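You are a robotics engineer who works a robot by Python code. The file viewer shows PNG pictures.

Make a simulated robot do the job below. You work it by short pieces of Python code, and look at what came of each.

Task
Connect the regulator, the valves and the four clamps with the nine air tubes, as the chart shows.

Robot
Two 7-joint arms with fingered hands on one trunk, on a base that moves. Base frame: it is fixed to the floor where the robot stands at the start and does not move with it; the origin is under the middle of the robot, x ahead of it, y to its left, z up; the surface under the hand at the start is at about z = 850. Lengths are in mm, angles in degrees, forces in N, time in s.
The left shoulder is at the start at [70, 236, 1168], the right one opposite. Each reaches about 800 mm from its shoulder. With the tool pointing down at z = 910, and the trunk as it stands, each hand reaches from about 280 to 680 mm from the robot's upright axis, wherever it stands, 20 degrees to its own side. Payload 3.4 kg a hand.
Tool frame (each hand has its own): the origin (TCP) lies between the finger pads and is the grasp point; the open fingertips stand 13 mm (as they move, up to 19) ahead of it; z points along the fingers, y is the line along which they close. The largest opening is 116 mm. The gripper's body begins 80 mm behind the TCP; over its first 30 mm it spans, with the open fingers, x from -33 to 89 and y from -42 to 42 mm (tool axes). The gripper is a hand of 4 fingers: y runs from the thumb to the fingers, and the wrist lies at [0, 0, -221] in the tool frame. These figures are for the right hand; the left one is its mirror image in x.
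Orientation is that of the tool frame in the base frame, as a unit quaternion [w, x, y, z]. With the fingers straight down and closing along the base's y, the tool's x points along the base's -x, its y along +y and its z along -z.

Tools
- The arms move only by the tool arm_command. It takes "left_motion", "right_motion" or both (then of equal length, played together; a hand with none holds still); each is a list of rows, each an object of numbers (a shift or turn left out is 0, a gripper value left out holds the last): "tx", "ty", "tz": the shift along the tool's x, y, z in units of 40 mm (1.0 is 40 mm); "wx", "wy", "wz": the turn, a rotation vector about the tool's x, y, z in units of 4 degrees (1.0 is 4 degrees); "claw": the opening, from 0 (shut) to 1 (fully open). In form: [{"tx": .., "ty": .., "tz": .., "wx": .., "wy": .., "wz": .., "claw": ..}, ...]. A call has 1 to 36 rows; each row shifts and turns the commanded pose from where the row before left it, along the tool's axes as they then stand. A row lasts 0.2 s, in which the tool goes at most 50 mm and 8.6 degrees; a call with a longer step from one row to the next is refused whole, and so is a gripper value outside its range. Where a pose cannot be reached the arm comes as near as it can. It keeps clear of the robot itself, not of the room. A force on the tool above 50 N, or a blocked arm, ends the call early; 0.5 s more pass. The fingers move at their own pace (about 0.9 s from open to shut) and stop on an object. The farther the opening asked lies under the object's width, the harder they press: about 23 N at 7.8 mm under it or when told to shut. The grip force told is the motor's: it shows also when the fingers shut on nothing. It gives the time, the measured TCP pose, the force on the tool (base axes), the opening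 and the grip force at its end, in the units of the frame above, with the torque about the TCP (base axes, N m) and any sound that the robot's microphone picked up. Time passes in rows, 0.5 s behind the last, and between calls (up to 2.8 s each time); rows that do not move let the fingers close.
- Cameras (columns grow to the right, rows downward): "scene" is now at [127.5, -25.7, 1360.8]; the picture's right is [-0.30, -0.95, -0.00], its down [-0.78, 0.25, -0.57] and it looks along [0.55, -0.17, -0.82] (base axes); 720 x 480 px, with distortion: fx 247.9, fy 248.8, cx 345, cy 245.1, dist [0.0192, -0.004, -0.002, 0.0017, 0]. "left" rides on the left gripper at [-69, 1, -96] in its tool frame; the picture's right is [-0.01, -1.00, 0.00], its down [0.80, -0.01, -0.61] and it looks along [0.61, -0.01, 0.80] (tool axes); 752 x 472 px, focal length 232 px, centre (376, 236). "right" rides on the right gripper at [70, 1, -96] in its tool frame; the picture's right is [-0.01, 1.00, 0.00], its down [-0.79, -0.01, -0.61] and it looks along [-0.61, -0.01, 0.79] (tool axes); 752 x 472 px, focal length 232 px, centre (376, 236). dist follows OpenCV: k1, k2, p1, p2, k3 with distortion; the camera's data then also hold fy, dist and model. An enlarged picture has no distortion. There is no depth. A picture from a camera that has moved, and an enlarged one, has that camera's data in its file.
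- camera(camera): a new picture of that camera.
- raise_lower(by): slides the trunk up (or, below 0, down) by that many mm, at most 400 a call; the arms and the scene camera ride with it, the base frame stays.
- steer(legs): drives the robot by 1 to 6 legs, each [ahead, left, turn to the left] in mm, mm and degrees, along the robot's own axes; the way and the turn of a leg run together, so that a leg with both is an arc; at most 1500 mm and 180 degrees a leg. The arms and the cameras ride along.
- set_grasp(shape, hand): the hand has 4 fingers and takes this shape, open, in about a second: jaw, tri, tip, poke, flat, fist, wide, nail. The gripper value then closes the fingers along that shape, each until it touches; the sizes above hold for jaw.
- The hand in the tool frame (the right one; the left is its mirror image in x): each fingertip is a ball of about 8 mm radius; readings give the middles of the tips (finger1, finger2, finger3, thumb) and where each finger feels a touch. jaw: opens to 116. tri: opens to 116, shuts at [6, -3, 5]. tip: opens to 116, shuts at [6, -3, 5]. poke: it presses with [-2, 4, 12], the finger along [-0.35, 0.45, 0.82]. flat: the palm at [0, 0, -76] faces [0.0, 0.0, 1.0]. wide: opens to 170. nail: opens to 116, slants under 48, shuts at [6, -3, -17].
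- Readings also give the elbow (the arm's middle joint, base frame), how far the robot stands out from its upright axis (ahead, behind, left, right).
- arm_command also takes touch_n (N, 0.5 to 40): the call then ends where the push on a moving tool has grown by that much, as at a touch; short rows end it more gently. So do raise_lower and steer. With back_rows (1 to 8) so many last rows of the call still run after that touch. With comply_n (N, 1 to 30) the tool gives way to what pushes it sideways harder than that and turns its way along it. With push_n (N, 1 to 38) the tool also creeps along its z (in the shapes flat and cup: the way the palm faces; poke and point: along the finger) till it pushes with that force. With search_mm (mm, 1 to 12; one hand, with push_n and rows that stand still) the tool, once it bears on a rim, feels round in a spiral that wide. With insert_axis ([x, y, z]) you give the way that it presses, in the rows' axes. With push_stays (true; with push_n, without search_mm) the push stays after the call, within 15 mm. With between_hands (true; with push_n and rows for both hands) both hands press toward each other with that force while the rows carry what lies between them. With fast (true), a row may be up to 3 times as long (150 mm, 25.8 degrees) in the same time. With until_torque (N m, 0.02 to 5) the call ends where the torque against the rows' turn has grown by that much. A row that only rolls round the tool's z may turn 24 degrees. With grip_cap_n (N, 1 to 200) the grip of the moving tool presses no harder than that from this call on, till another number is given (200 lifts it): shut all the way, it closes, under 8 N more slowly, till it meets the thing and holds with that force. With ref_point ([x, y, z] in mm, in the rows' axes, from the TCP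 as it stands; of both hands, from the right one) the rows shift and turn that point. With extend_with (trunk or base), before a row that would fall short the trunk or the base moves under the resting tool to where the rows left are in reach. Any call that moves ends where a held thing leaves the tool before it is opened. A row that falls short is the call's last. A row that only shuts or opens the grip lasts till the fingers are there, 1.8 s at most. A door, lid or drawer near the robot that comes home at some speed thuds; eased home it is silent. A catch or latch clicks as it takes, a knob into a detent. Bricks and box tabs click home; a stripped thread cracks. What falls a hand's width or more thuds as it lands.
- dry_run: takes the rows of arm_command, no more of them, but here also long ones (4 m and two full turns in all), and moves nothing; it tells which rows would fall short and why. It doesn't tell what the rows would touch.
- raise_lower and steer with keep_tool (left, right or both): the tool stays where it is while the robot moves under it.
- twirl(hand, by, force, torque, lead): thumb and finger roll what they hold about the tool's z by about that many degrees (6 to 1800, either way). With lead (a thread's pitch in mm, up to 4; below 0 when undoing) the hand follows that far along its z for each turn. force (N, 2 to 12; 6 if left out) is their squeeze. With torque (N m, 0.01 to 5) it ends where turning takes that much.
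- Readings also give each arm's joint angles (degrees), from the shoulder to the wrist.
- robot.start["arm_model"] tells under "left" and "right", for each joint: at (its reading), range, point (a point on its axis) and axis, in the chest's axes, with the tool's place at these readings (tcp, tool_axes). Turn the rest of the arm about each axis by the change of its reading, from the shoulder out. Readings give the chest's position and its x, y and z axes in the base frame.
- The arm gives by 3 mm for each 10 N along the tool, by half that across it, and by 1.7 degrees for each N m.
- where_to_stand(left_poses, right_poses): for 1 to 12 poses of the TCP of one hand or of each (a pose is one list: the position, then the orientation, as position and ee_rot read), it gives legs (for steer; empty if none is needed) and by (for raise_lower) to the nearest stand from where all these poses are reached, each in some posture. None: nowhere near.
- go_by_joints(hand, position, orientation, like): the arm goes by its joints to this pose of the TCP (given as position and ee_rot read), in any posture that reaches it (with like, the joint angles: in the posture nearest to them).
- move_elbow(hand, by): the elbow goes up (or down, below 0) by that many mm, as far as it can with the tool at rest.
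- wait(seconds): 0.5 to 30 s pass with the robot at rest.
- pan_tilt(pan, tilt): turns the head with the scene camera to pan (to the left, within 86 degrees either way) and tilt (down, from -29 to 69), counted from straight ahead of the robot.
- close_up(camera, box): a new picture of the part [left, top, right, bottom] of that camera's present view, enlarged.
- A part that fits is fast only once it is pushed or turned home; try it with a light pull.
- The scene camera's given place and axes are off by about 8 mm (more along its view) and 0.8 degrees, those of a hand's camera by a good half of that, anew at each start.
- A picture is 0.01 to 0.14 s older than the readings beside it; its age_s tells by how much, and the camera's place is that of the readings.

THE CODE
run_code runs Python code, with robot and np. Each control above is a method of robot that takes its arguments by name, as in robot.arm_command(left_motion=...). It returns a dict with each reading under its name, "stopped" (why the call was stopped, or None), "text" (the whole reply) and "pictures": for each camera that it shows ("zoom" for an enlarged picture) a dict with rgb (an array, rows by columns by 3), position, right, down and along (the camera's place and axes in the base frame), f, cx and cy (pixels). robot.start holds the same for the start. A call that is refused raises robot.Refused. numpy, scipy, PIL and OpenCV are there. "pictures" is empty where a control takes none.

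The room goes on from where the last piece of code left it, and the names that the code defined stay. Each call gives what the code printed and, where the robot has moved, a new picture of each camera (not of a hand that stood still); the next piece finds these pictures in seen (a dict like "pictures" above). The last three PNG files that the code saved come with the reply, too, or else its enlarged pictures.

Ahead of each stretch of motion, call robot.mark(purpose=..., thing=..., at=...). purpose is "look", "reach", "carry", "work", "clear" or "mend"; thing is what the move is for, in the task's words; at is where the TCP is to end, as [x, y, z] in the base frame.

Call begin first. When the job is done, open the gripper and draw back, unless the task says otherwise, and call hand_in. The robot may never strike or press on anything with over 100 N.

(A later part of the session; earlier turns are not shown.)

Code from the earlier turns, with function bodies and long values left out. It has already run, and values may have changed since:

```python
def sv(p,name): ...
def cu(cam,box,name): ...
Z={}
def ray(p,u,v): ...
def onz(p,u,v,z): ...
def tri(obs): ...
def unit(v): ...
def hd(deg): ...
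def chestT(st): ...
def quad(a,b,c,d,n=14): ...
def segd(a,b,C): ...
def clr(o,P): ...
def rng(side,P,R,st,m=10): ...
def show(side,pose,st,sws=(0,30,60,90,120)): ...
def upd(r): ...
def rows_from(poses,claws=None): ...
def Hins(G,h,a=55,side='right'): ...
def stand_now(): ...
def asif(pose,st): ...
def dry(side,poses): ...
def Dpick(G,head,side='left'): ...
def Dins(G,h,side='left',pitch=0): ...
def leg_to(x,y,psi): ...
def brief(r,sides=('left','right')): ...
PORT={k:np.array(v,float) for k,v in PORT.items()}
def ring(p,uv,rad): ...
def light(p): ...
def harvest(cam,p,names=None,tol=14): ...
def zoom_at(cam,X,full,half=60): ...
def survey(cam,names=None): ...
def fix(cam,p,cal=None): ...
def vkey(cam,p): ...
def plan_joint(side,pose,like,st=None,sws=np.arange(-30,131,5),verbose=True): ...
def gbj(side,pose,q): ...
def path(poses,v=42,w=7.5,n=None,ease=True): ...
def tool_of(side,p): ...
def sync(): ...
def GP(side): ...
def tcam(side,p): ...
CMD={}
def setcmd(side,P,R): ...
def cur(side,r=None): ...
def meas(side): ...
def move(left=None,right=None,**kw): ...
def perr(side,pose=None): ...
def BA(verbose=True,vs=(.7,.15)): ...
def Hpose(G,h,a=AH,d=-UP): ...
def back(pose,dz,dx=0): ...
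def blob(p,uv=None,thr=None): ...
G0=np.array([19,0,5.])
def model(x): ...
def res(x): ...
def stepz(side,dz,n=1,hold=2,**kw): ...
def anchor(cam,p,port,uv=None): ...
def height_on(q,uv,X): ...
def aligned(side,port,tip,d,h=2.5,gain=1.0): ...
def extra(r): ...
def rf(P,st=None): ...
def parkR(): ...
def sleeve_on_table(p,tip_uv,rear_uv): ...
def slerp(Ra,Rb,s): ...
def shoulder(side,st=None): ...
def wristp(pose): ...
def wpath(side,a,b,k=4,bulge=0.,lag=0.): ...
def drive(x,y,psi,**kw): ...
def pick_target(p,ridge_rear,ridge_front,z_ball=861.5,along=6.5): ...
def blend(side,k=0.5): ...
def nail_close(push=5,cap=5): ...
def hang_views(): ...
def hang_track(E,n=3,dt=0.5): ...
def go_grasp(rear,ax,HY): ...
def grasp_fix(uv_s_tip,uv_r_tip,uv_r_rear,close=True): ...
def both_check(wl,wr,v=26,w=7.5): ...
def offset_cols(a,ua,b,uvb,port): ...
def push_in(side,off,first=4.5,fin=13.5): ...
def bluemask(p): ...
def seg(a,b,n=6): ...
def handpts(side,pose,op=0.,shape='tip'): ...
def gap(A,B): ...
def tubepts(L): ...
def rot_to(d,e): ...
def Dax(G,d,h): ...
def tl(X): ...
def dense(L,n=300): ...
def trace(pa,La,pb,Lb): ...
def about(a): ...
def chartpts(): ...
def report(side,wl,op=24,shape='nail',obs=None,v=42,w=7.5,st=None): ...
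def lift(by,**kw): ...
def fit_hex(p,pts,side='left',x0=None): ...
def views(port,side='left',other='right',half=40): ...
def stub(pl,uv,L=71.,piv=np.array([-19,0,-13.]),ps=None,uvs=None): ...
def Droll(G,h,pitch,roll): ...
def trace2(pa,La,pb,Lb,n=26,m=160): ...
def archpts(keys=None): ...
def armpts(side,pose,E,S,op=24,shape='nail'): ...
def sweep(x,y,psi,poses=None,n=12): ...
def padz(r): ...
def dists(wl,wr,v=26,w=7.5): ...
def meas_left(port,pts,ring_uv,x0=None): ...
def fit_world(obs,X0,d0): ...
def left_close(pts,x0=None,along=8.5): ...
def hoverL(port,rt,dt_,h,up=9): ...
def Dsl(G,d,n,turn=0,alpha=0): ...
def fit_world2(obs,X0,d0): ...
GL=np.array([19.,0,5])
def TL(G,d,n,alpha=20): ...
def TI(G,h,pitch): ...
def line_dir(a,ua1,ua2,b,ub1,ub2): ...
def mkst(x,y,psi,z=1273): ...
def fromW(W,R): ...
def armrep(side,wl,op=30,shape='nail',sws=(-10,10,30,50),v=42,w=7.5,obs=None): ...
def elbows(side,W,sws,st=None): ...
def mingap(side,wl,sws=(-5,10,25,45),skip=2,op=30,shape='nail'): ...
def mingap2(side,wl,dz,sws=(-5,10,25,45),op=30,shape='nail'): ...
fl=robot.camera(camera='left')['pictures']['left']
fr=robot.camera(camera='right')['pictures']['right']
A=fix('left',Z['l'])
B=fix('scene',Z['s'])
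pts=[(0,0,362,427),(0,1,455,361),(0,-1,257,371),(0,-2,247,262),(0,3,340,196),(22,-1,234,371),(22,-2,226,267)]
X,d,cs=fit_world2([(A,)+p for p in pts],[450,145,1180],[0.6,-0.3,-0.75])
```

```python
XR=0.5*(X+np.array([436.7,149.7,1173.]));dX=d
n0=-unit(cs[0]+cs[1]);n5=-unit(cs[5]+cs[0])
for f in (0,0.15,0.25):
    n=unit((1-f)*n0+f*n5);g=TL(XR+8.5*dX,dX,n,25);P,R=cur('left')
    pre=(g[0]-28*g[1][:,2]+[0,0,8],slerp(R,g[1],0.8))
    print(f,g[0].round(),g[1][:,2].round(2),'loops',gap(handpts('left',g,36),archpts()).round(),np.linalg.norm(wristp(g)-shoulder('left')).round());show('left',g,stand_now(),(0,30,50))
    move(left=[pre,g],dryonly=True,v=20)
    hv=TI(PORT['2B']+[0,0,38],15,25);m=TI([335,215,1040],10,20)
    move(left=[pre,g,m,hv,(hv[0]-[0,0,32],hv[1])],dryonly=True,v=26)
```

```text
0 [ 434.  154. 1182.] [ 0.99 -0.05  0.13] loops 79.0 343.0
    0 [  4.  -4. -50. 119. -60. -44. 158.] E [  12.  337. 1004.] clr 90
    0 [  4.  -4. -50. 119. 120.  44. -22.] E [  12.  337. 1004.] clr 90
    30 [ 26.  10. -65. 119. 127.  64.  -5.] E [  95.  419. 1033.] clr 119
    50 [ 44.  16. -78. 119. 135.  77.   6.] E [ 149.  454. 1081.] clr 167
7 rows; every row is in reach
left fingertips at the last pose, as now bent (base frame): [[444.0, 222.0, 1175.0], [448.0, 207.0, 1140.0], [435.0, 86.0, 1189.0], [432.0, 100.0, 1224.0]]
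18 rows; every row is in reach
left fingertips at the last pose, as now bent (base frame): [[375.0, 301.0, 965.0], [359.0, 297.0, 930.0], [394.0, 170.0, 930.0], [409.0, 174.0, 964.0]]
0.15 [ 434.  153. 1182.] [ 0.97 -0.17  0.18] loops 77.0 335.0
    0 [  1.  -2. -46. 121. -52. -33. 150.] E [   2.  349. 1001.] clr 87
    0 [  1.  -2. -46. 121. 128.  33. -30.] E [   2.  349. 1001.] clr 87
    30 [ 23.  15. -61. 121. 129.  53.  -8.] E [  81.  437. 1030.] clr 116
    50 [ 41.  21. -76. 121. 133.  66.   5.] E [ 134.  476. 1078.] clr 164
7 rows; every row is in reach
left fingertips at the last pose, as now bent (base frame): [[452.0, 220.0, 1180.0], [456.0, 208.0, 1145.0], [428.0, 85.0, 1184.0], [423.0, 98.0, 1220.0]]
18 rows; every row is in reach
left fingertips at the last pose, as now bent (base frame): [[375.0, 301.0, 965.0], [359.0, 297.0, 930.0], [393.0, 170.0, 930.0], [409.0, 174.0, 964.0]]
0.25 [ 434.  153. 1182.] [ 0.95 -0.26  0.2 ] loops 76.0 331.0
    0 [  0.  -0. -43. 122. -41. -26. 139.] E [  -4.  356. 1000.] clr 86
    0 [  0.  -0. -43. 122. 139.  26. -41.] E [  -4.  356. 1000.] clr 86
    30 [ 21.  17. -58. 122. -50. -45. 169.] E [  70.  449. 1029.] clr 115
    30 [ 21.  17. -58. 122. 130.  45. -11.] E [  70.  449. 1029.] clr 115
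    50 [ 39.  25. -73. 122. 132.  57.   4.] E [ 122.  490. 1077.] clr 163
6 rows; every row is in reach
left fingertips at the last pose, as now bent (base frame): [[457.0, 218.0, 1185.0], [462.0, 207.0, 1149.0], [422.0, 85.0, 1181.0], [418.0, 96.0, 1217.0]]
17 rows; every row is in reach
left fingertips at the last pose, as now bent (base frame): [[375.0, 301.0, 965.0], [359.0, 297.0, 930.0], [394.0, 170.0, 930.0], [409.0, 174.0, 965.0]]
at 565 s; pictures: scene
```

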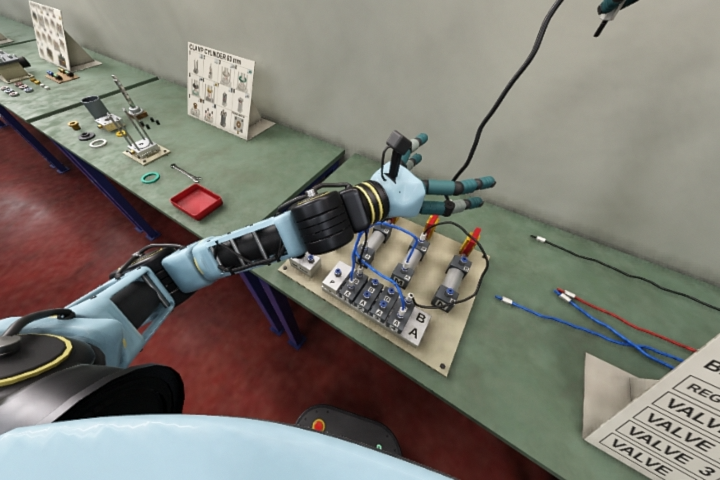

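```python
def _move(left=None,right=None,lclaw=None,rclaw=None,v=42,w=7.5,hold=0,dryonly=False,check=True,**kw):
    way={s:[cur(s)]+list(x) for s,x in (('left',left),('right',right)) if x is not None}
    N=max(len(path(x,v,w))-1 for x in way.values());mot={}
    for s,x in way.items():
        cl=lclaw if s=='left' else rclaw;cls=None
        if cl is not None:
            cls=[None]*N
            for fr_,val in (cl if isinstance(cl,list) else [(0,cl)]): cls[min(N-1,int(fr_*N))]=val/116.
        rows=rows_from(path(x,v,w,n=N),cls)+[{"tz":0.0}]*hold;mot[s+'_motion']=rows
    if dryonly or check:
        d=robot.dry_run(**{k:m[:36] for k,m in mot.items()})
        if dryonly or 'every row is in reach' not in d['text']:
            print(N,'rows;',d['text'].split('\n')[0])
            if not dryonly: raise RuntimeError('short')
            return
    n=len(rows);k=int(np.ceil(n/36));step=int(np.ceil(n/k))
    for i in range(0,n,step):
        r=upd(robot.arm_command(**{kk:m[i:i+step] for kk,m in mot.items()},**kw))
        if r['stopped']: break
    return r
n=unit(0.85*n0+0.15*n5);g=TL(XR+8.5*dX,dX,n,25);P,R=cur('left')
pre=(0.5*(P+g[0])-10*g[1][:,2]+[0,-4,0],slerp(R,g[1],0.6))
robot.mark(purpose="reach",thing="hanging end of the black tube, for a firm grip",at=[float(x) for x in g[0].round()])
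r=move(left=[pre,g],lclaw=[(0.55,38)],v=20,hold=2);brief(r,['left']);perr('left')
Z['l']=cu('left',[316,200,446,300],'a.png')
fs=robot.camera(camera='scene')['pictures']['scene'];Z['s']=zoom_at('scene',XR,fs,35);sv(Z['s'],'b.png')
```

```text
t 567.4 stopped: None | base [-60.7, 129.5, 10.0] chest z 1272.8
  left [435.5, 152.6, 1180.3] F [0.2, -0.5, -0.3] w 39.2 gf 0.0 q [  7.   3. -50. 121. -54. -38. 157.] E [  18.  373. 1003.]
  > right_touch: [[17.7, 9.0, 3.9], -, -, [18.5, -3.2, 3.5]]
  > left joints allow a turn about the tool's z of: [360.0, -30.0]
  > stops so far: 1, the hardest at 51 N
  err left [ 1.1 -0.8 -2.1] [0.2 0.1 0.2]
at 567 s; pictures: scene, left, a.png, b.png
```

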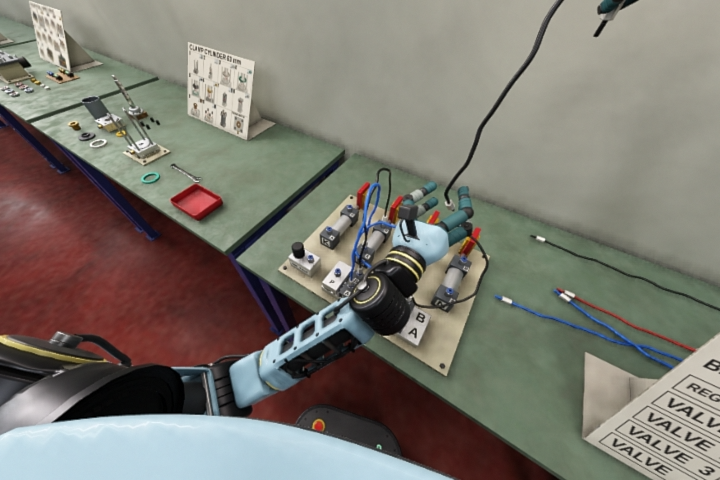

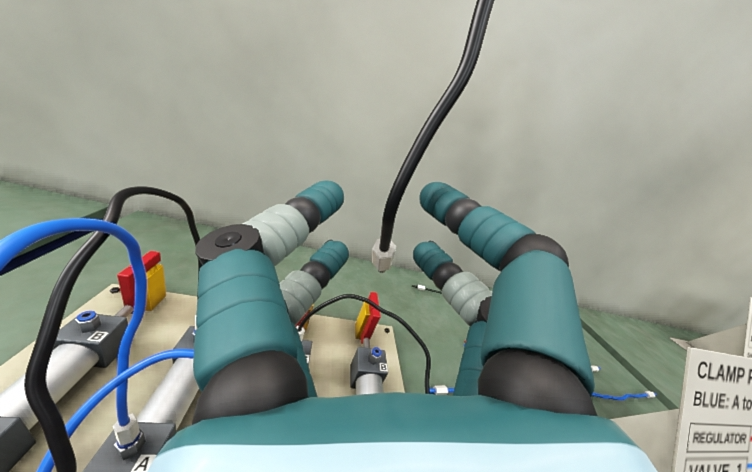

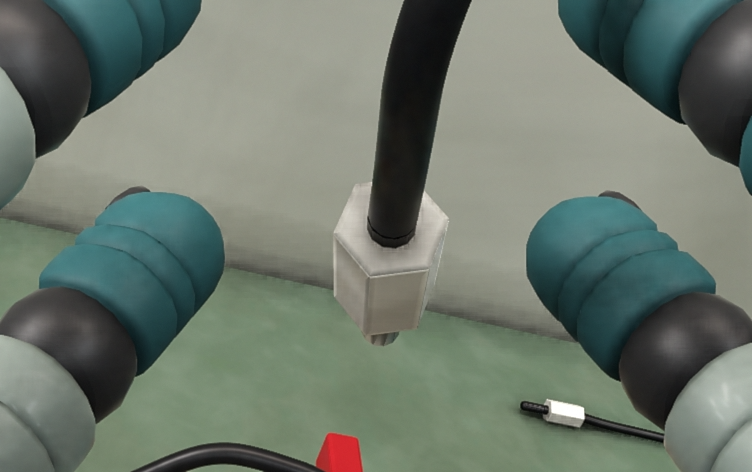

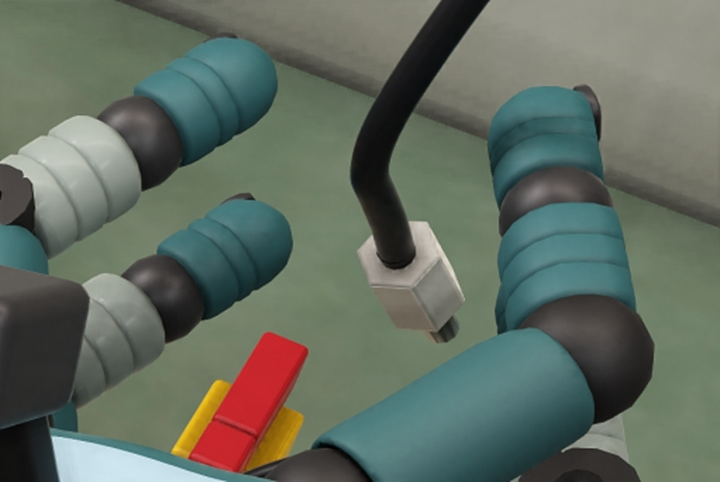

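```python
def left_tip_close(pts,uv_rear_l=None,uv_rear_s=None,along=8.5):
    rt,dt_=fit_hex(Z['l'],pts,x0=[11,0,1,0,-25,0]);q=rt+along*dt_
    if uv_rear_s is not None:
        P,R=tool_of('left',Z['l']);Xn,e=tri([(fix('left',Z['l']),*uv_rear_l),(fix('scene',Z['s']),*uv_rear_s)]);q2=R.T@(Xn-P)+along*dt_;print('hex',q.round(1),'two views',q2.round(1),e);q=0.7*q+0.3*q2
    dl=q-np.array([18.8,-0.3,4.2]);print('shift',dl.round(1));P,R=cur('left')
    if np.abs(dl).max()>4.5: print('too far, not closing');return dl
    if np.abs(dl).max()>1.0: move(left=[(P+R@dl,R)],check=False)
    r=upd(robot.arm_command(left_motion=[{"claw":0.0},{"tz":0}],grip_cap_n=7));print(r['left_grip_force'],r.get('left_touch'))
    t=r.get('left_touch')
    if t and t[1] and t[2] and abs(t[1][2]-4.5)<3 and abs(t[2][2]-4.5)<3:
        r=upd(robot.arm_command(left_motion=[{"claw":0.0},{"tz":0}],grip_cap_n=200));print(r['left_grip_force'],r.get('left_touch'))
    Z['l']=cu('left',[346,220,416,290],'a.png')
pts=[(0,-1.5,334,232),(0,-.5,367,277),(0,.5,429,269),(0,1.5,449,217),(0,-2.5,355,185),(22,-.5,366,334),(22,.5,417,327),(22,-1.5,335,294),(22,1.5,436,283),(37.7,None,381,332)]
left_tip_close(pts,(391,225),(398,254))
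```

```text
rear [13.2 -2.   3.3] tip [47.2 -2.4 19.6] tip fwd tilt 25.5 side tilt -0.6 rms 1.6
hex [20.9 -2.1  7. ] two views [21.7 -2.2  7.2] [0.43, 0.43]
shift [ 2.3 -1.8  2.9]
7.6 [None, [17.5, 5.8, 6.4], [19.0, -5.5, 5.4], None]
22.6 [None, [17.1, 6.0, 6.1], [19.1, -6.2, 4.8], None]
at 571 s; pictures: scene, left, a.png
```

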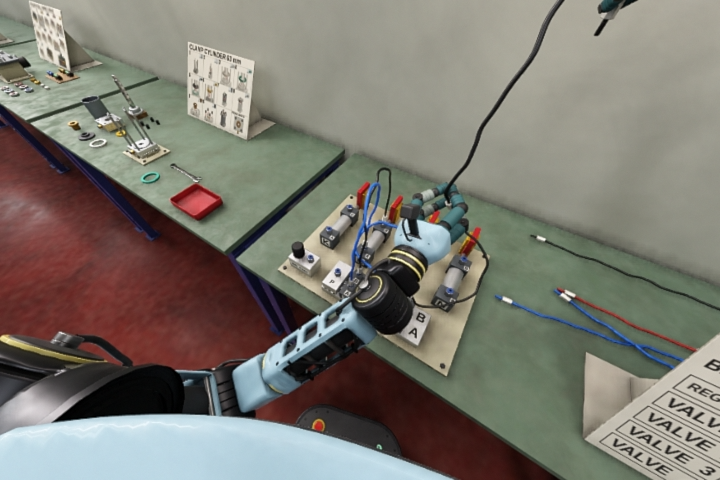

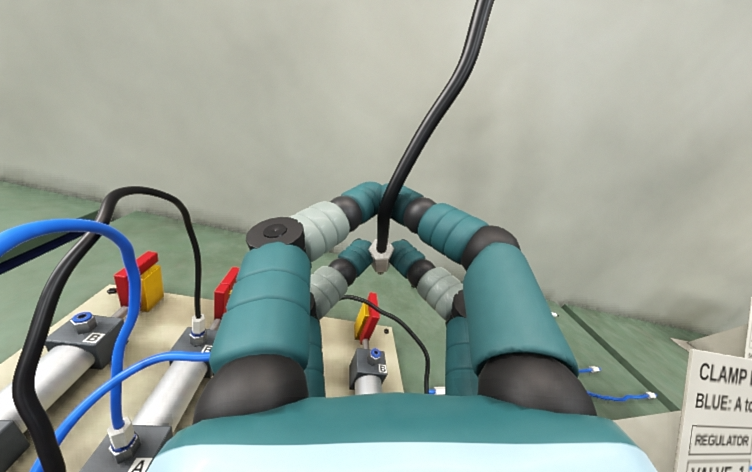

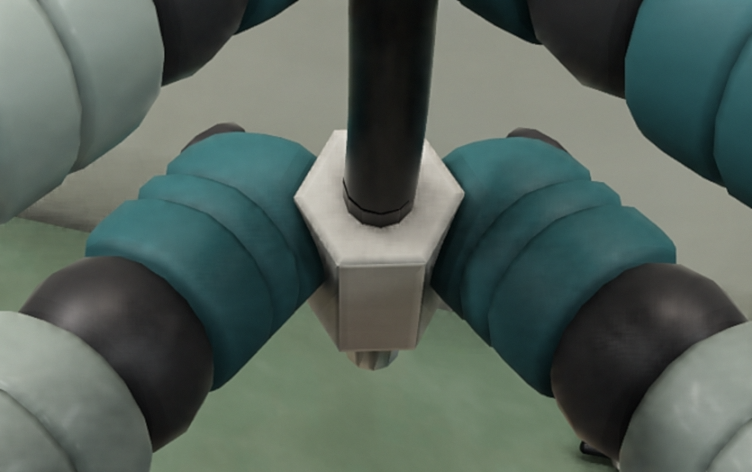

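```python
pts=[(0,-1.5,294,197),(0,-.5,339,264),(0,.5,425,265),(0,1.5,464,195),(0,-2.5,334,130),(22,-.5,340,351),(22,.5,415,350),(22,-1.5,308,301),(22,1.5,441,300),(37.7,None,373,351)]
rt,dt_=fit_hex(Z['l'],pts,x0=[11,0,1,0,-25,0])
hv=hoverL('2B',rt,dt_,15,up=9);Pl,Rl=cur('left')
w1=(hv[0]+[-20,-28,115],slerp(Rl,hv[1],0.75));w2=(hv[0]+[-33,-9,12],hv[1])
wl=[w1,w2,hv];wr=[Hpose([535,55,1175],68)]
dists(wl,wr,v=24,w=6);both_check(wl,wr)
move(left=wl,right=wr,v=24,w=6,dryonly=True)
for p in path([cur('left')]+wl,24,6):
    H=handpts('left',p,4);print((p[0]+p[1]@GL).round(),[int(gap(H,archpts([k]))) for k in ('1A','1B','4A')])
```

```text
rear [14.5 -0.5  3.5] tip [49.  -1.2 18.6] tip fwd tilt 23.6 side tilt -1.1 rms 3.2
[(305, 54), (306, 52), (310, 48), (317, 45), (323, 42), (329, 40), (333, 38), (337, 38), (340, 38), (344, 38), (346, 38), (348, 38), (328, 38), (319, 38)]
ends apart max 350 hands apart min 229
13 rows; every row is in reach
[ 444.  143. 1164.] [89, 117, 100]
[ 434.  150. 1159.] [84, 113, 102]
[ 415.  163. 1148.] [76, 109, 105]
[ 398.  174. 1135.] [70, 107, 100]
[ 382.  185. 1120.] [65, 107, 98]
[ 369.  194. 1104.] [64, 100, 97]
[ 360.  202. 1087.] [63, 90, 87]
[ 354.  208. 1066.] [56, 79, 66]
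[ 350.  212. 1044.] [50, 68, 44]
[ 347.  216. 1021.] [45, 59, 22]
[344. 219. 998.] [39, 50, 4]
[344. 226. 976.] [29, 39, 4]
[365. 231. 969.] [14, 23, -6]
[375. 234. 967.] [8, 18, -8]
at 575 s; pictures: scene
```

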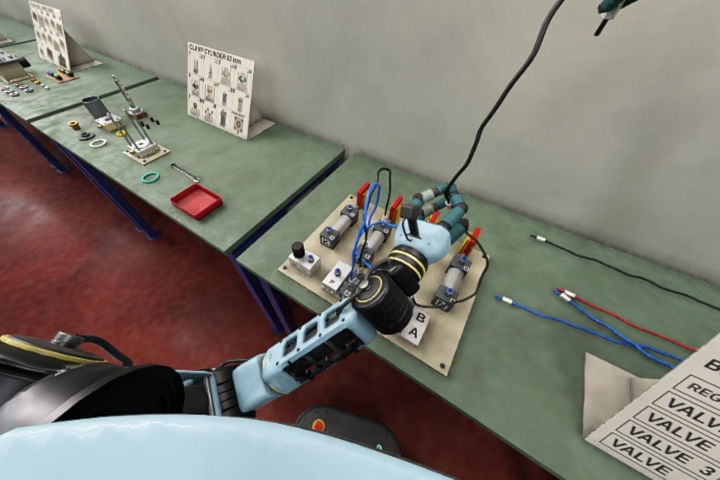

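```python
robot.mark(purpose="carry",thing="black tube, to valve 2 port B",at=[float(x) for x in hv[0].round()])
r=move(left=wl,right=wr,v=22,w=6,hold=2);brief(r);perr('left')
Z['l']=cu('left',[346,230,416,310],'a.png')
fs=robot.camera(camera='scene')['pictures']['scene'];Z['s']=zoom_at('scene',PORT['2B']+[0,0,15],fs,35);sv(Z['s'],'b.png')
```

```text
t 578.5 stopped: None | base [-60.7, 129.5, 10.0] chest z 1272.9
  left [377.6, 233.3, 985.5] F [-0.9, 0.9, -0.1] w 1.1 gf 23.2 q [ -9.   3. -49. 118. -57. -67. 143.] E [ -52.  361. 1000.]
  right [538.4, 65.0, 1192.9] F [0.2, -0.1, 0.7] w 3.8 gf 23.4 q [  69.   49.  -46.   93.   91.  -78. -110.] E [ 274. -248. 1223.]
  > left_touch: [-, [18.0, 6.3, 4.7], [19.0, -5.8, 5.0], -]
  > right_touch: [[18.4, 9.2, 4.1], -, -, [19.3, -3.8, 3.1]]
  > left joints allow a turn about the tool's z of: [360.0, -30.0]
  > right joints allow a turn about the tool's z of: [280.0, -60.0]
  > stops so far: 1, the hardest at 51 N
  err left [-0.7 -0.7 -0.8] [ 0.2 -0.1 -0.1]
at 579 s; pictures: scene, right, left, a.png, b.png
```

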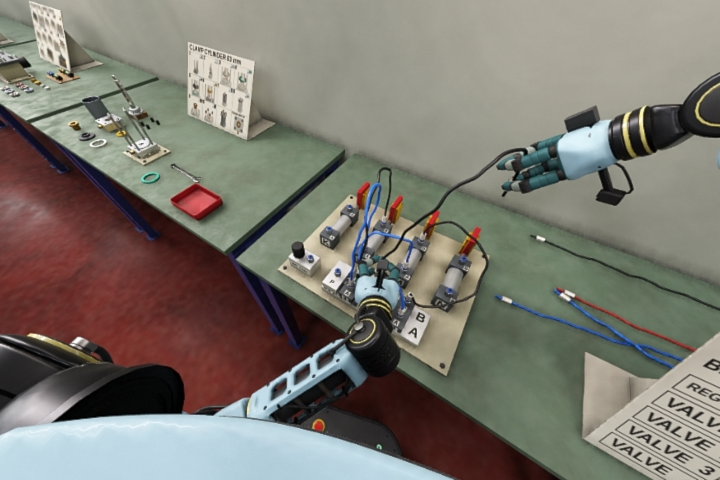

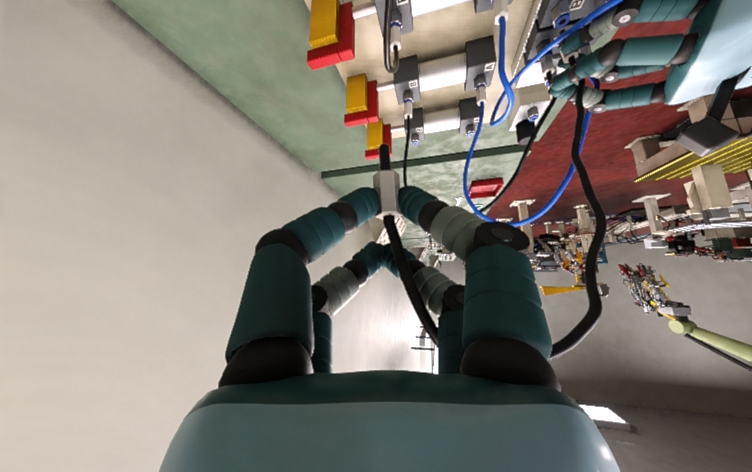

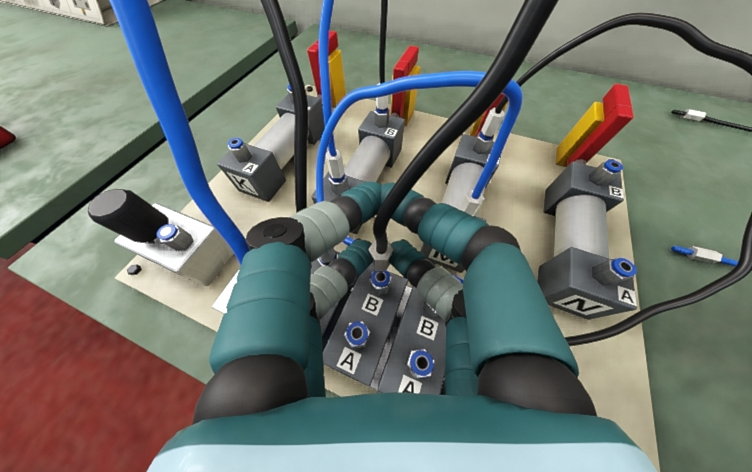

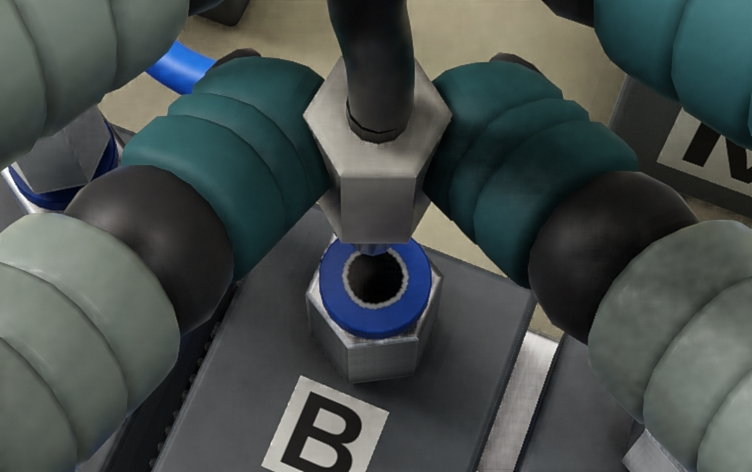

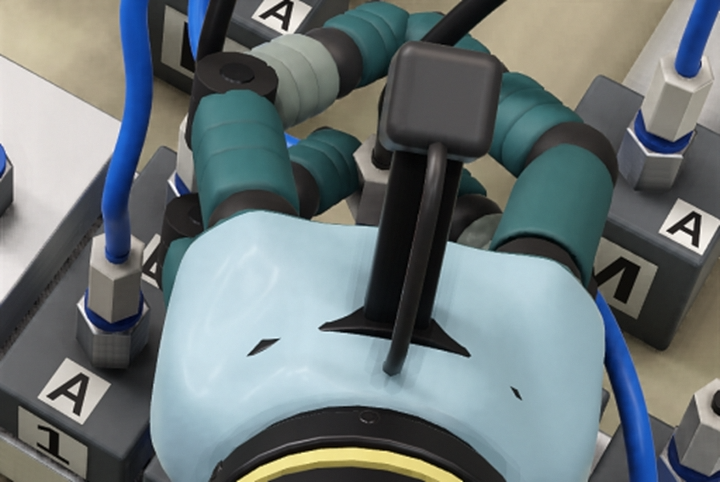

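```python
fr=robot.camera(camera='right')['pictures']['right'];Z['o']=zoom_at('right',PORT['2B']+[0,0,25],fr,48);sv(Z['o'],'a.png')
pts=[(0,-1.5,303,116),(0,-.5,340,177),(0,.5,417,177),(0,1.5,452,114),(0,2.5,416,60),(22,-.5,342,243),(22,.5,409,243),(22,-1.5,316,200),(22,1.5,433,200),(37.7,None,374,240)]
tipW,dW=meas_left('2B',pts,(375,277),x0=[11,0,1,0,-25,0])
```

```text
rear [15.1 -0.5  3.7] tip [49.1 -1.2 20.1] tip fwd tilt 25.7 side tilt -1.2 rms 2.9
anchor shift [-0.44  0.01 -0.15] tip [1.44 0.69 9.  ] dir [ 0.04  0.01 -1.  ] tilt 2.3
at 583 s; pictures: a.png
```

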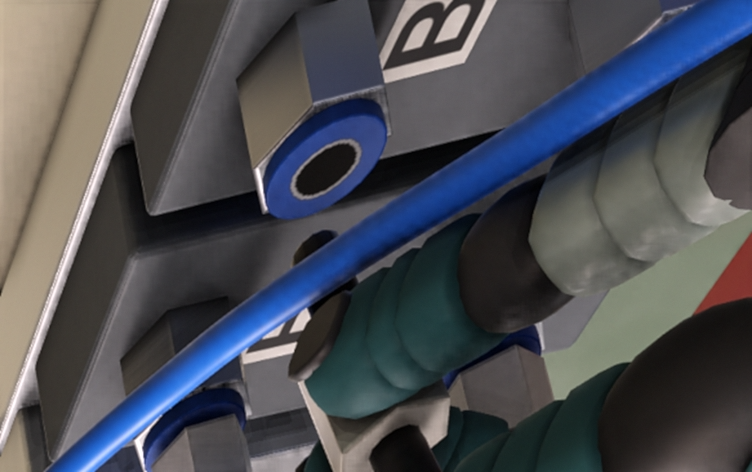

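```python
a=anchor('left',Z['l'],'2B',(375,277));b=anchor('right',Z['o'],'2B',(325,168));c=fix('scene',Z['s'])
print('tip',tri([(a,374,240),(b,317,250)])[0]-PORT['2B'])
Lb=dense([(750,15),(560,125),(400,220),(300,285),(200,360),(70,470)],200)
def match(p,uv):
    o=[tri([(p,*uv),(b,*q)]) for q in Lb];i=int(np.argmin([x[1][0] for x in o]));return (o[i][0]-PORT['2B']).round(1),o[i][1],Lb[i].round()
for uv in ((165,60),(200,74)): print(match(a,uv))
for uv in ((292,140),(603,320),(625,390)): print(match(c,uv))
for q in ((400,220),(340,258),(300,285),(250,320)):
    print(q,[(onz(b,*q,z)-PORT['2B']).round() for z in (950,960,970)])
```

```text
tip [ 1.34  1.04 11.67]
(array([21. , 34.6,  3. ]), [0.11, 0.11], array([108., 438.]))
(array([18.9, 28.7,  5.7]), [0.09, 0.09], array([133., 417.]))
(array([20.2, 27.3,  7.5]), [0.09, 0.09], array([127., 422.]))
(array([-18.7, -56.1,  53.5]), [3.14, 3.14], array([750.,  15.]))
(array([-24.2, -60.3,  49.7]), [10.82, 10.82], array([750.,  15.]))
(400, 220) [array([ -2., -12.,  25.]), array([  3., -22.,  35.]), array([  7., -33.,  45.])]
(340, 258) [array([ 4., -9., 25.]), array([  8., -19.,  35.]), array([ 13., -30.,  45.])]
(300, 285) [array([ 8., -7., 25.]), array([ 12., -17.,  35.]), array([ 16., -28.,  45.])]
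(250, 320) [array([13., -4., 25.]), array([ 17., -14.,  35.]), array([ 21., -25.,  45.])]
at 583 s; pictures: none, as the robot has not moved
```

```python
P,R=cur('left');u=unit(np.array([0.9,-0.42,0]));back=(P-[1.3,0.8,0],R)
print([int(gap(handpts('left',(P+40*u,R),4),archpts([k]))) for k in ('1A','1B','4B')])
robot.mark(purpose="mend",thing="blue loop, eased away from valve 2 port B",at=[float(x) for x in (P+40*u).round()])
r=move(left=[(P+40*u-[0,0,4],R)],v=12,check=False,touch_n=6);print(r['stopped'],r['left_ft_force'])
robot.mark(purpose="carry",thing="black tube, to valve 2 port B",at=[float(x) for x in back[0].round()])
r=move(left=[back],v=14,check=False,hold=1);brief(r,['left']);perr('left')
Z['l']=cu('left',[346,230,416,310],'a.png')
fr=robot.camera(camera='right')['pictures']['right'];Z['o']=zoom_at('right',PORT['2B']+[0,0,25],fr,60);sv(Z['o'],'b.png')
```

```text
[29, 21, 27]
None [0.2, -0.4, 0.8]
t 586.8 stopped: None | base [-60.7, 129.5, 10.0] chest z 1272.8
  left [376.9, 231.5, 986.3] F [0.7, -0.6, -0.1] w 1.1 gf 23.0 q [ -9.   3. -49. 118. -58. -67. 143.] E [-56. 360. 999.]
  > left_touch: [-, [19.5, 5.7, 4.7], [19.6, -6.6, 5.1], -]
  > right_touch: [[18.0, 8.9, 4.6], -, -, [19.3, -2.5, 3.3]]
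  > left joints allow a turn about the tool's z of: [360.0, -30.0]
  > stops so far: 1, the hardest at 51 N
  err left [-0.1 -1.7 -0. ] [ 0.2 -0.2  0.1]
at 588 s; pictures: scene, a.png, b.png
```

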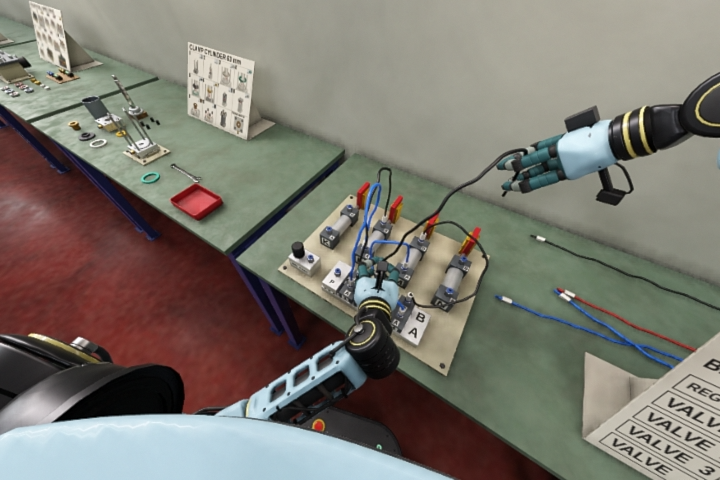

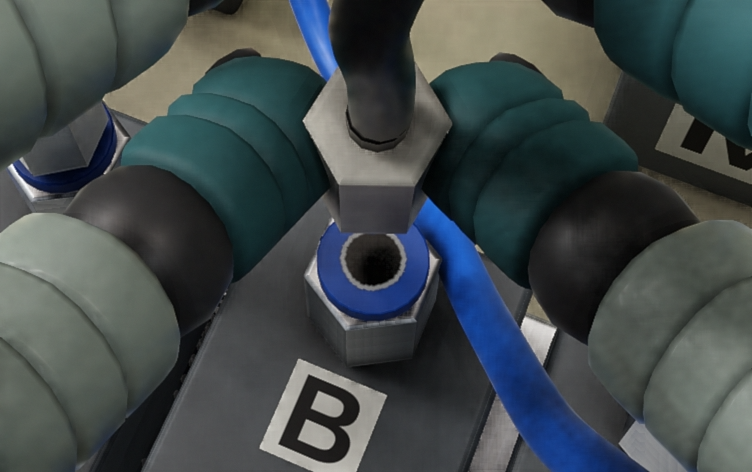

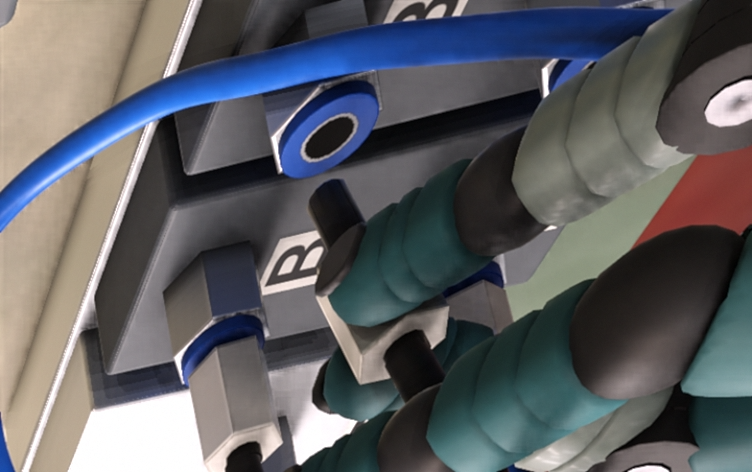

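```python
pts=[(0,-1.5,303,120),(0,-.5,338,185),(0,.5,415,186),(0,1.5,452,120),(0,2.5,416,66),(22,-.5,342,233),(22,.5,408,234)]
tipW,dW=meas_left('2B',pts,(372,261),x0=[11,0,1,0,-25,0])
a=anchor('left',Z['l'],'2B',(372,261));b=anchor('right',Z['o'],'2B',(330,137))
rear,e=tri([(a,377,122),(b,400,345)]);print('rear',rear-PORT['2B'],e)
o,d=ray(b,327,197);ts=np.linspace(200,450,2501);Xs=o+ts[:,None]*d;L=np.linalg.norm(Xs-rear,axis=1);i=np.argmin(np.abs(L-37)+0.2*np.linalg.norm(Xs-tipW,axis=1));print('tip by right view',Xs[i]-PORT['2B'],unit(Xs[i]-rear))
print('closest on right ray',(o+d*((tipW-o)@d))-PORT['2B'])
fl=robot.camera(camera='left')['pictures']['left'];sv(fl,'a.png')
```

```text
rear [13.2 -0.3  0.7] tip [45.  -1.3 20.9] tip fwd tilt 32.5 side tilt -1.6 rms 1.5
anchor shift [0.52 0.49 0.22] tip [ 2.16  0.32 11.6 ] dir [ 0.15  0.04 -0.99] tilt 9.1
rear [-3.45 -0.95 48.45] [0.03, 0.03]
tip by right view [ 1.84  0.6  11.89] [ 0.14  0.04 -0.99]
closest on right ray [ 1.86  0.54 11.96]
at 591 s; pictures: a.png
```

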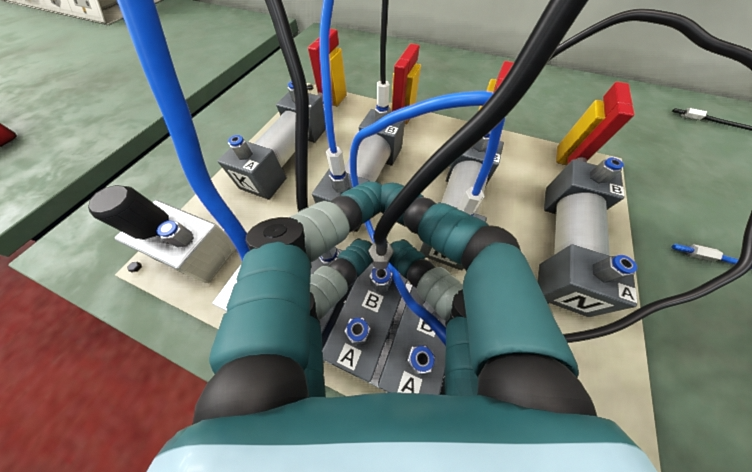

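```python
tip=PORT['2B']+[1.95,0.5,11.8];d=unit(np.array([0.145,0.04,-0.99]))
al=aligned('left','2B',tip,d,h=3.5)
r=move(left=[al],v=8,w=5,hold=1);brief(r,['left']);perr('left')
Z['l']=cu('left',[346,230,416,310],'a.png')
fr=robot.camera(camera='right')['pictures']['right'];Z['o']=zoom_at('right',PORT['2B']+[0,0,20],fr,48);sv(Z['o'],'b.png')
```

```text
t 595.1 stopped: None | base [-60.7, 129.5, 10.0] chest z 1273.3
  left [380.8, 234.8, 976.5] F [0.2, -0.1, 0.7] w 1.1 gf 22.4 q [ -7.  -0. -46. 118. -48. -73. 135.] E [-45. 347. 999.]
  > left_touch: [-, [19.2, 6.2, 5.3], [19.0, -5.5, 4.7], -]
  > right_touch: [[17.9, 8.9, 4.3], -, -, [18.3, -3.7, 2.2]]
  > left joints allow a turn about the tool's z of: [360.0, -30.0]
  > stops so far: 1, the hardest at 51 N
  err left [-1.5  0.1 -1.1] [0.1 0.1 0.3]
at 596 s; pictures: scene, left, a.png, b.png
```

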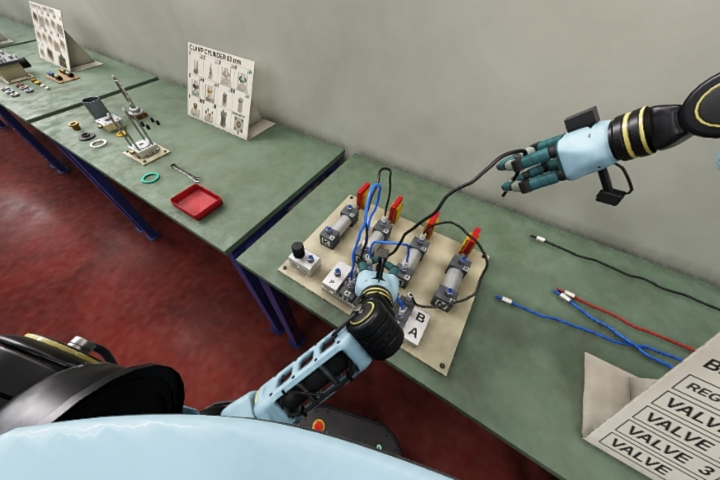

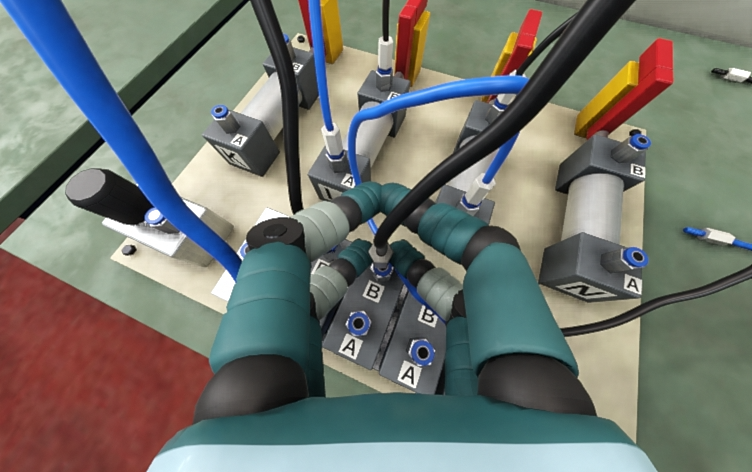

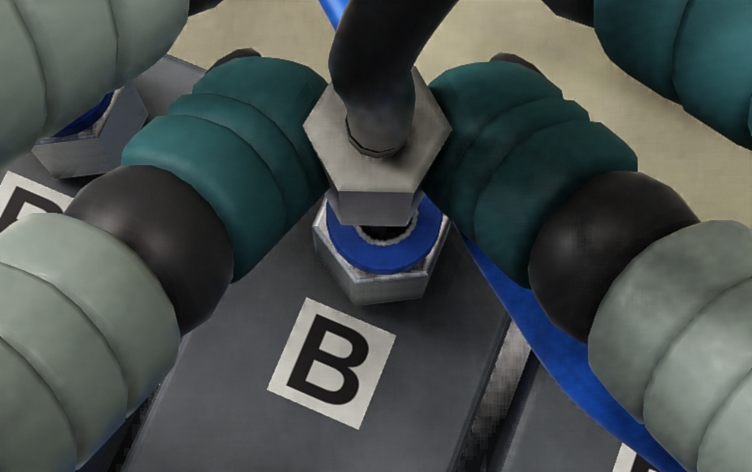

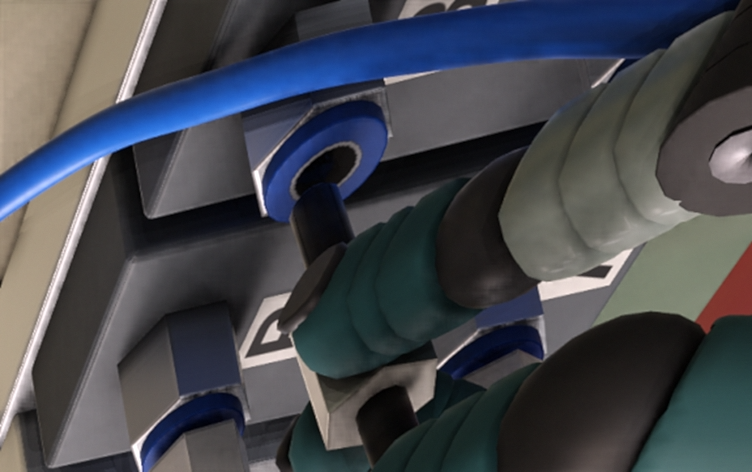

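```python
pts=[(0,-1.5,303,126),(0,-.5,338,191),(0,.5,415,192),(0,1.5,452,127),(0,2.5,416,69),(22,-.5,342,226),(22,.5,409,227)]
tipW,dW=meas_left('2B',pts,(386,214),x0=[11,0,1,0,-25,0])
a=anchor('left',Z['l'],'2B',(386,214));b=anchor('right',Z['o'],'2B',(326,170))
rear,e=tri([(a,377,128),(b,378,403)]);print('rear',rear-PORT['2B'],e)
o,d=ray(b,314,203);t2=o+d*((tipW-o)@d);print('closest on right ray',t2-PORT['2B'],unit(t2-rear))
```

```text
rear [13.4 -0.3  0.1] tip [43.8 -1.4 22.3] tip fwd tilt 36.0 side tilt -1.7 rms 1.1
anchor shift [0.41 0.76 0.12] tip [1.08 1.64 3.29] dir [ 0.06  0.01 -1.  ] tilt 3.7
rear [-1.23  1.49 40.24] [0.03, 0.03]
closest on right ray [1.4  1.68 3.21] [ 0.07  0.01 -1.  ]
at 596 s; pictures: none, as the robot has not moved
```

```python
off=np.array([1.3,1.6,3.2])
robot.mark(purpose="work",thing="black tube, into valve 2 port B",at=[float(x) for x in (cur('left')[0]-off-[0,0,14]).round()])
r=push_in('left',off)
Z['l']=cu('left',[346,230,416,310],'a.png')
fr=robot.camera(camera='right')['pictures']['right'];Z['o']=zoom_at('right',PORT['2B']+[0,0,20],fr,48);sv(Z['o'],'b.png')
```

```text
enter None [380.9, 233.6, 968.8] [0.0, -0.6, 3.7]
 home stopped in row 7 (left [382.2, 233.9, 959.9] [0.9, 0.2, 4.7] hand depth 14.5 gf 22.9 ['stops so far: 1, the hardest at 51 N', "stopped in row 7 (left hand): the force on the tool changed by as much as was asked; the commanded pose now lies on the row's line, as far along as the tool got"]
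at 600 s; pictures: scene, left, a.png, b.png
```

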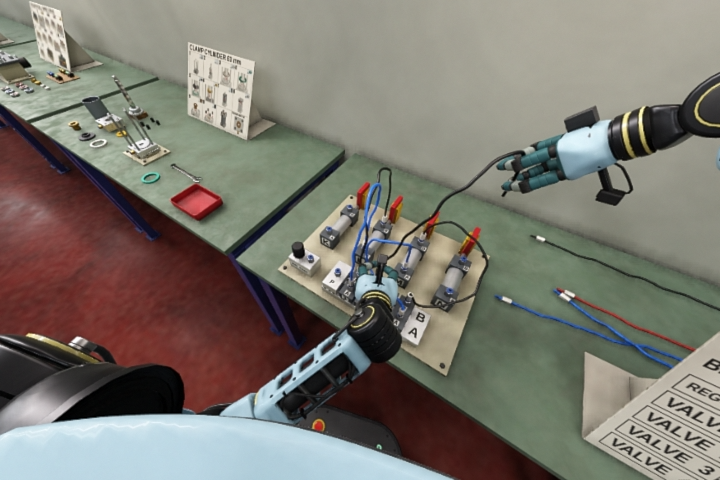

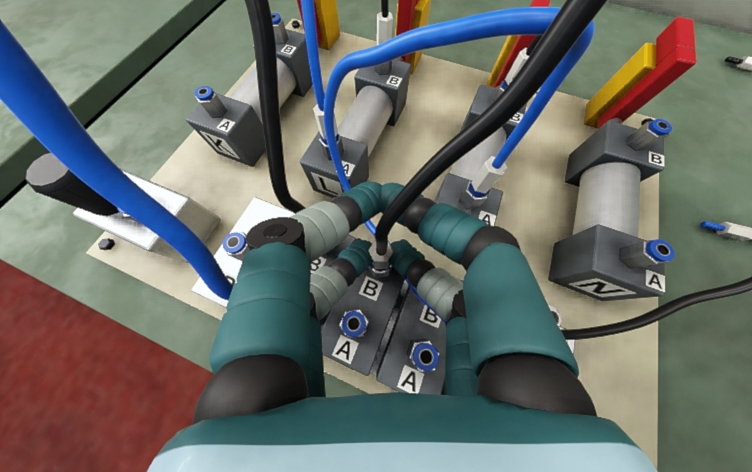

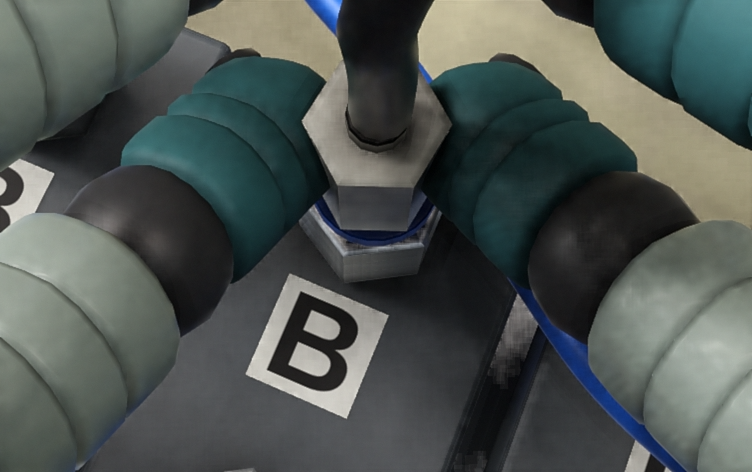

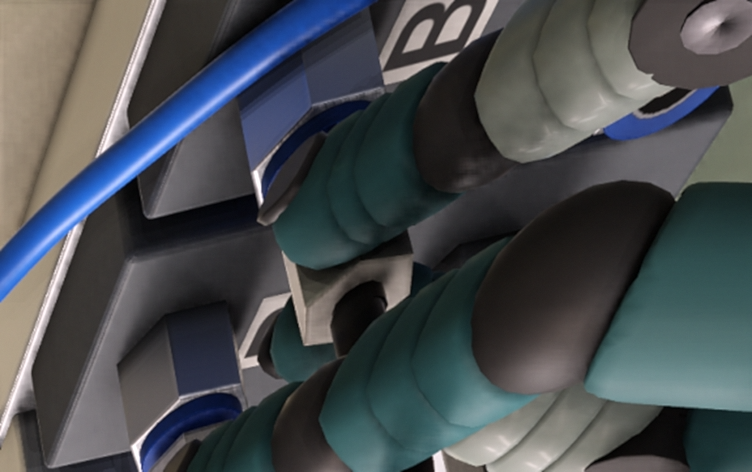

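```python
a=fix('left',Z['l']);a['position']=a['position']+[0.41,0.76,0.12];b=anchor('right',Z['o'],'2B',(326,170))
print(tri([(a,377,124),(b,357,298)])[0]-PORT['2B'],height_on(b,(357,298),PORT['2B']))
P,R=meas('left');CMD['left']=(P,CMD['left'][1]);P,R=cur('left')
w1=(P-30*hd(15)+[0,0,14],R);w2=TI([300,190,1030],-5,18)
move(left=[w1,w2],v=24,dryonly=True);print(np.linalg.norm(wristp(w2)-shoulder('left')),wristp(w2))
hr=Hpose(PORT['NB']+[0,0,42],85);mr=Hpose(PORT['NB']+[12,-35,120],80);m2=Hpose(PORT['NB']+[5,-32,52],85)
move(right=[mr,m2,hr],v=28,dryonly=True)
for p in path([cur('right'),mr,m2,hr],28): print((p[0]+p[1]@G0).round(),int(gap(handpts('right',p,4),archpts(['4B']))))
```

```text
[-0.6   0.09 23.22] [-0.5 -0.2 23.5]
7 rows; left hand would fall short: row 6 (row 6: the arm would meet the robot's body; short by 14.0 mm and 3.0 degrees; the last pose is in reach with the trunk moved by 50.0 mm; with extend_with the robot looks for a place from which the rows are in reach)
256.181909529623 [  91.25  208.26 1118.06]
10 rows; every row is in reach
[ 535.   55. 1175.] 136
[ 539.   47. 1163.] 124
[ 544.   35. 1140.] 104
[ 548.   24. 1115.] 85
[ 551.   16. 1090.] 65
[ 552.   11. 1064.] 47
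[ 553.   10. 1037.] 31
[ 551.   11. 1010.] 17
[547.  12. 984.] 4
[542.  33. 971.] -6
[541.  45. 970.] -5
at 600 s; pictures: scene
```

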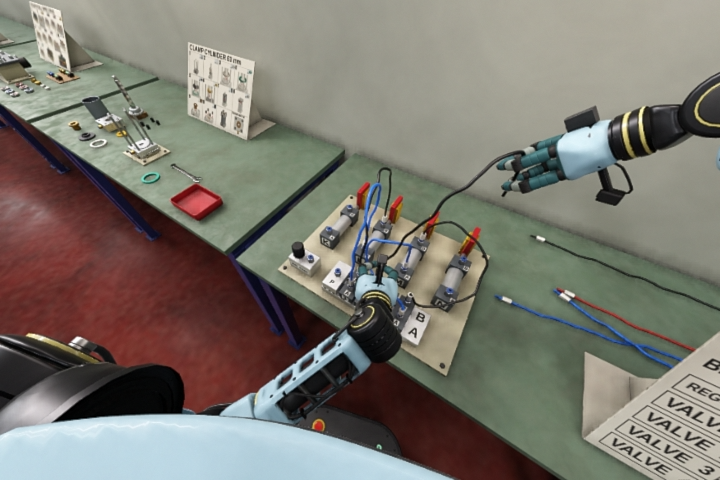

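```python
w2=TI([322,205,1020],-12,14)
move(left=[w1,w2],v=24,dryonly=True)
robot.mark(purpose="clear",thing="black tube at valve 2 port B",at=[float(x) for x in w2[0].round()])
r=upd(robot.arm_command(left_motion=[{"claw":28/116},{"tz":0}]))
r=move(left=[w1,w2],v=22,w=6);brief(r,['left'])
```

```text
7 rows; every row is in reach
t 604.8 stopped: None | base [-60.7, 129.5, 10.0] chest z 1273.6
  left [319.8, 205.0, 1037.2] F [-0.5, 0.0, -0.5] w 28.1 gf 0.0 q [-15.  27. -51. 138. -44. -47. 138.] E [ -97.  468. 1025.]
  > right_touch: [[17.8, 9.2, 4.4], -, -, [18.6, -3.1, 3.5]]
  > left joints allow a turn about the tool's z of: [360.0, -90.0]
  > stops so far: 1, the hardest at 51 N
at 605 s; pictures: scene, left
```

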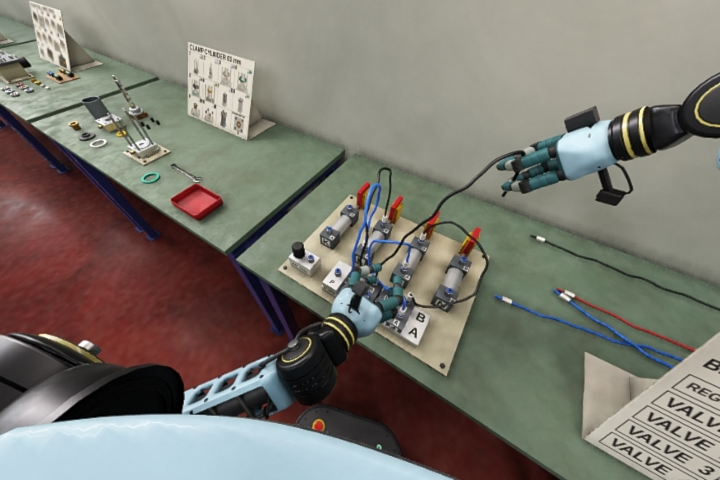

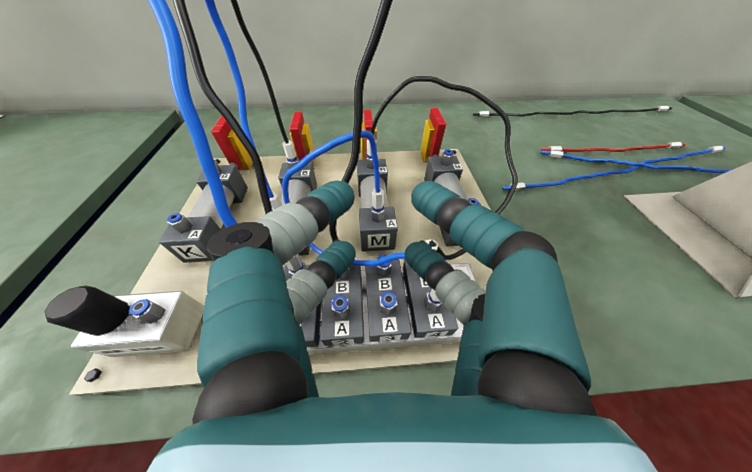

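```python
robot.mark(purpose="carry",thing="black tube, to clamp N port B",at=[float(x) for x in hr[0].round()])
r=move(right=[mr,m2,hr],v=24,hold=2);brief(r,['right']);perr('right')
Z['r']=cu('right',[316,100,446,230],'a.png')
fl=robot.camera(camera='left')['pictures']['left'];Z['o']=zoom_at('left',PORT['NB']+[0,0,20],fl,30);sv(Z['o'],'b.png');sv(fl,'c.png')
```

```text
t 607.9 stopped: None | base [-60.7, 129.5, 10.0] chest z 1273.2
  right [543.1, 54.8, 986.6] F [0.3, -0.2, -0.4] w 3.8 gf 23.1 q [  51.   43.  -49.   75.   96.  -69. -150.] E [ 254. -229. 1153.]
  > right_touch: [[16.9, 8.2, 3.8], -, -, [18.4, -3.2, 3.2]]
  > right joints allow a turn about the tool's z of: [320.0, -20.0]
  > stops so far: 1, the hardest at 51 N
  err right [ 1.2 -1.   0.2] [ 0.1 -0.   0.3]
at 608 s; pictures: scene, right, a.png, b.png, c.png
```

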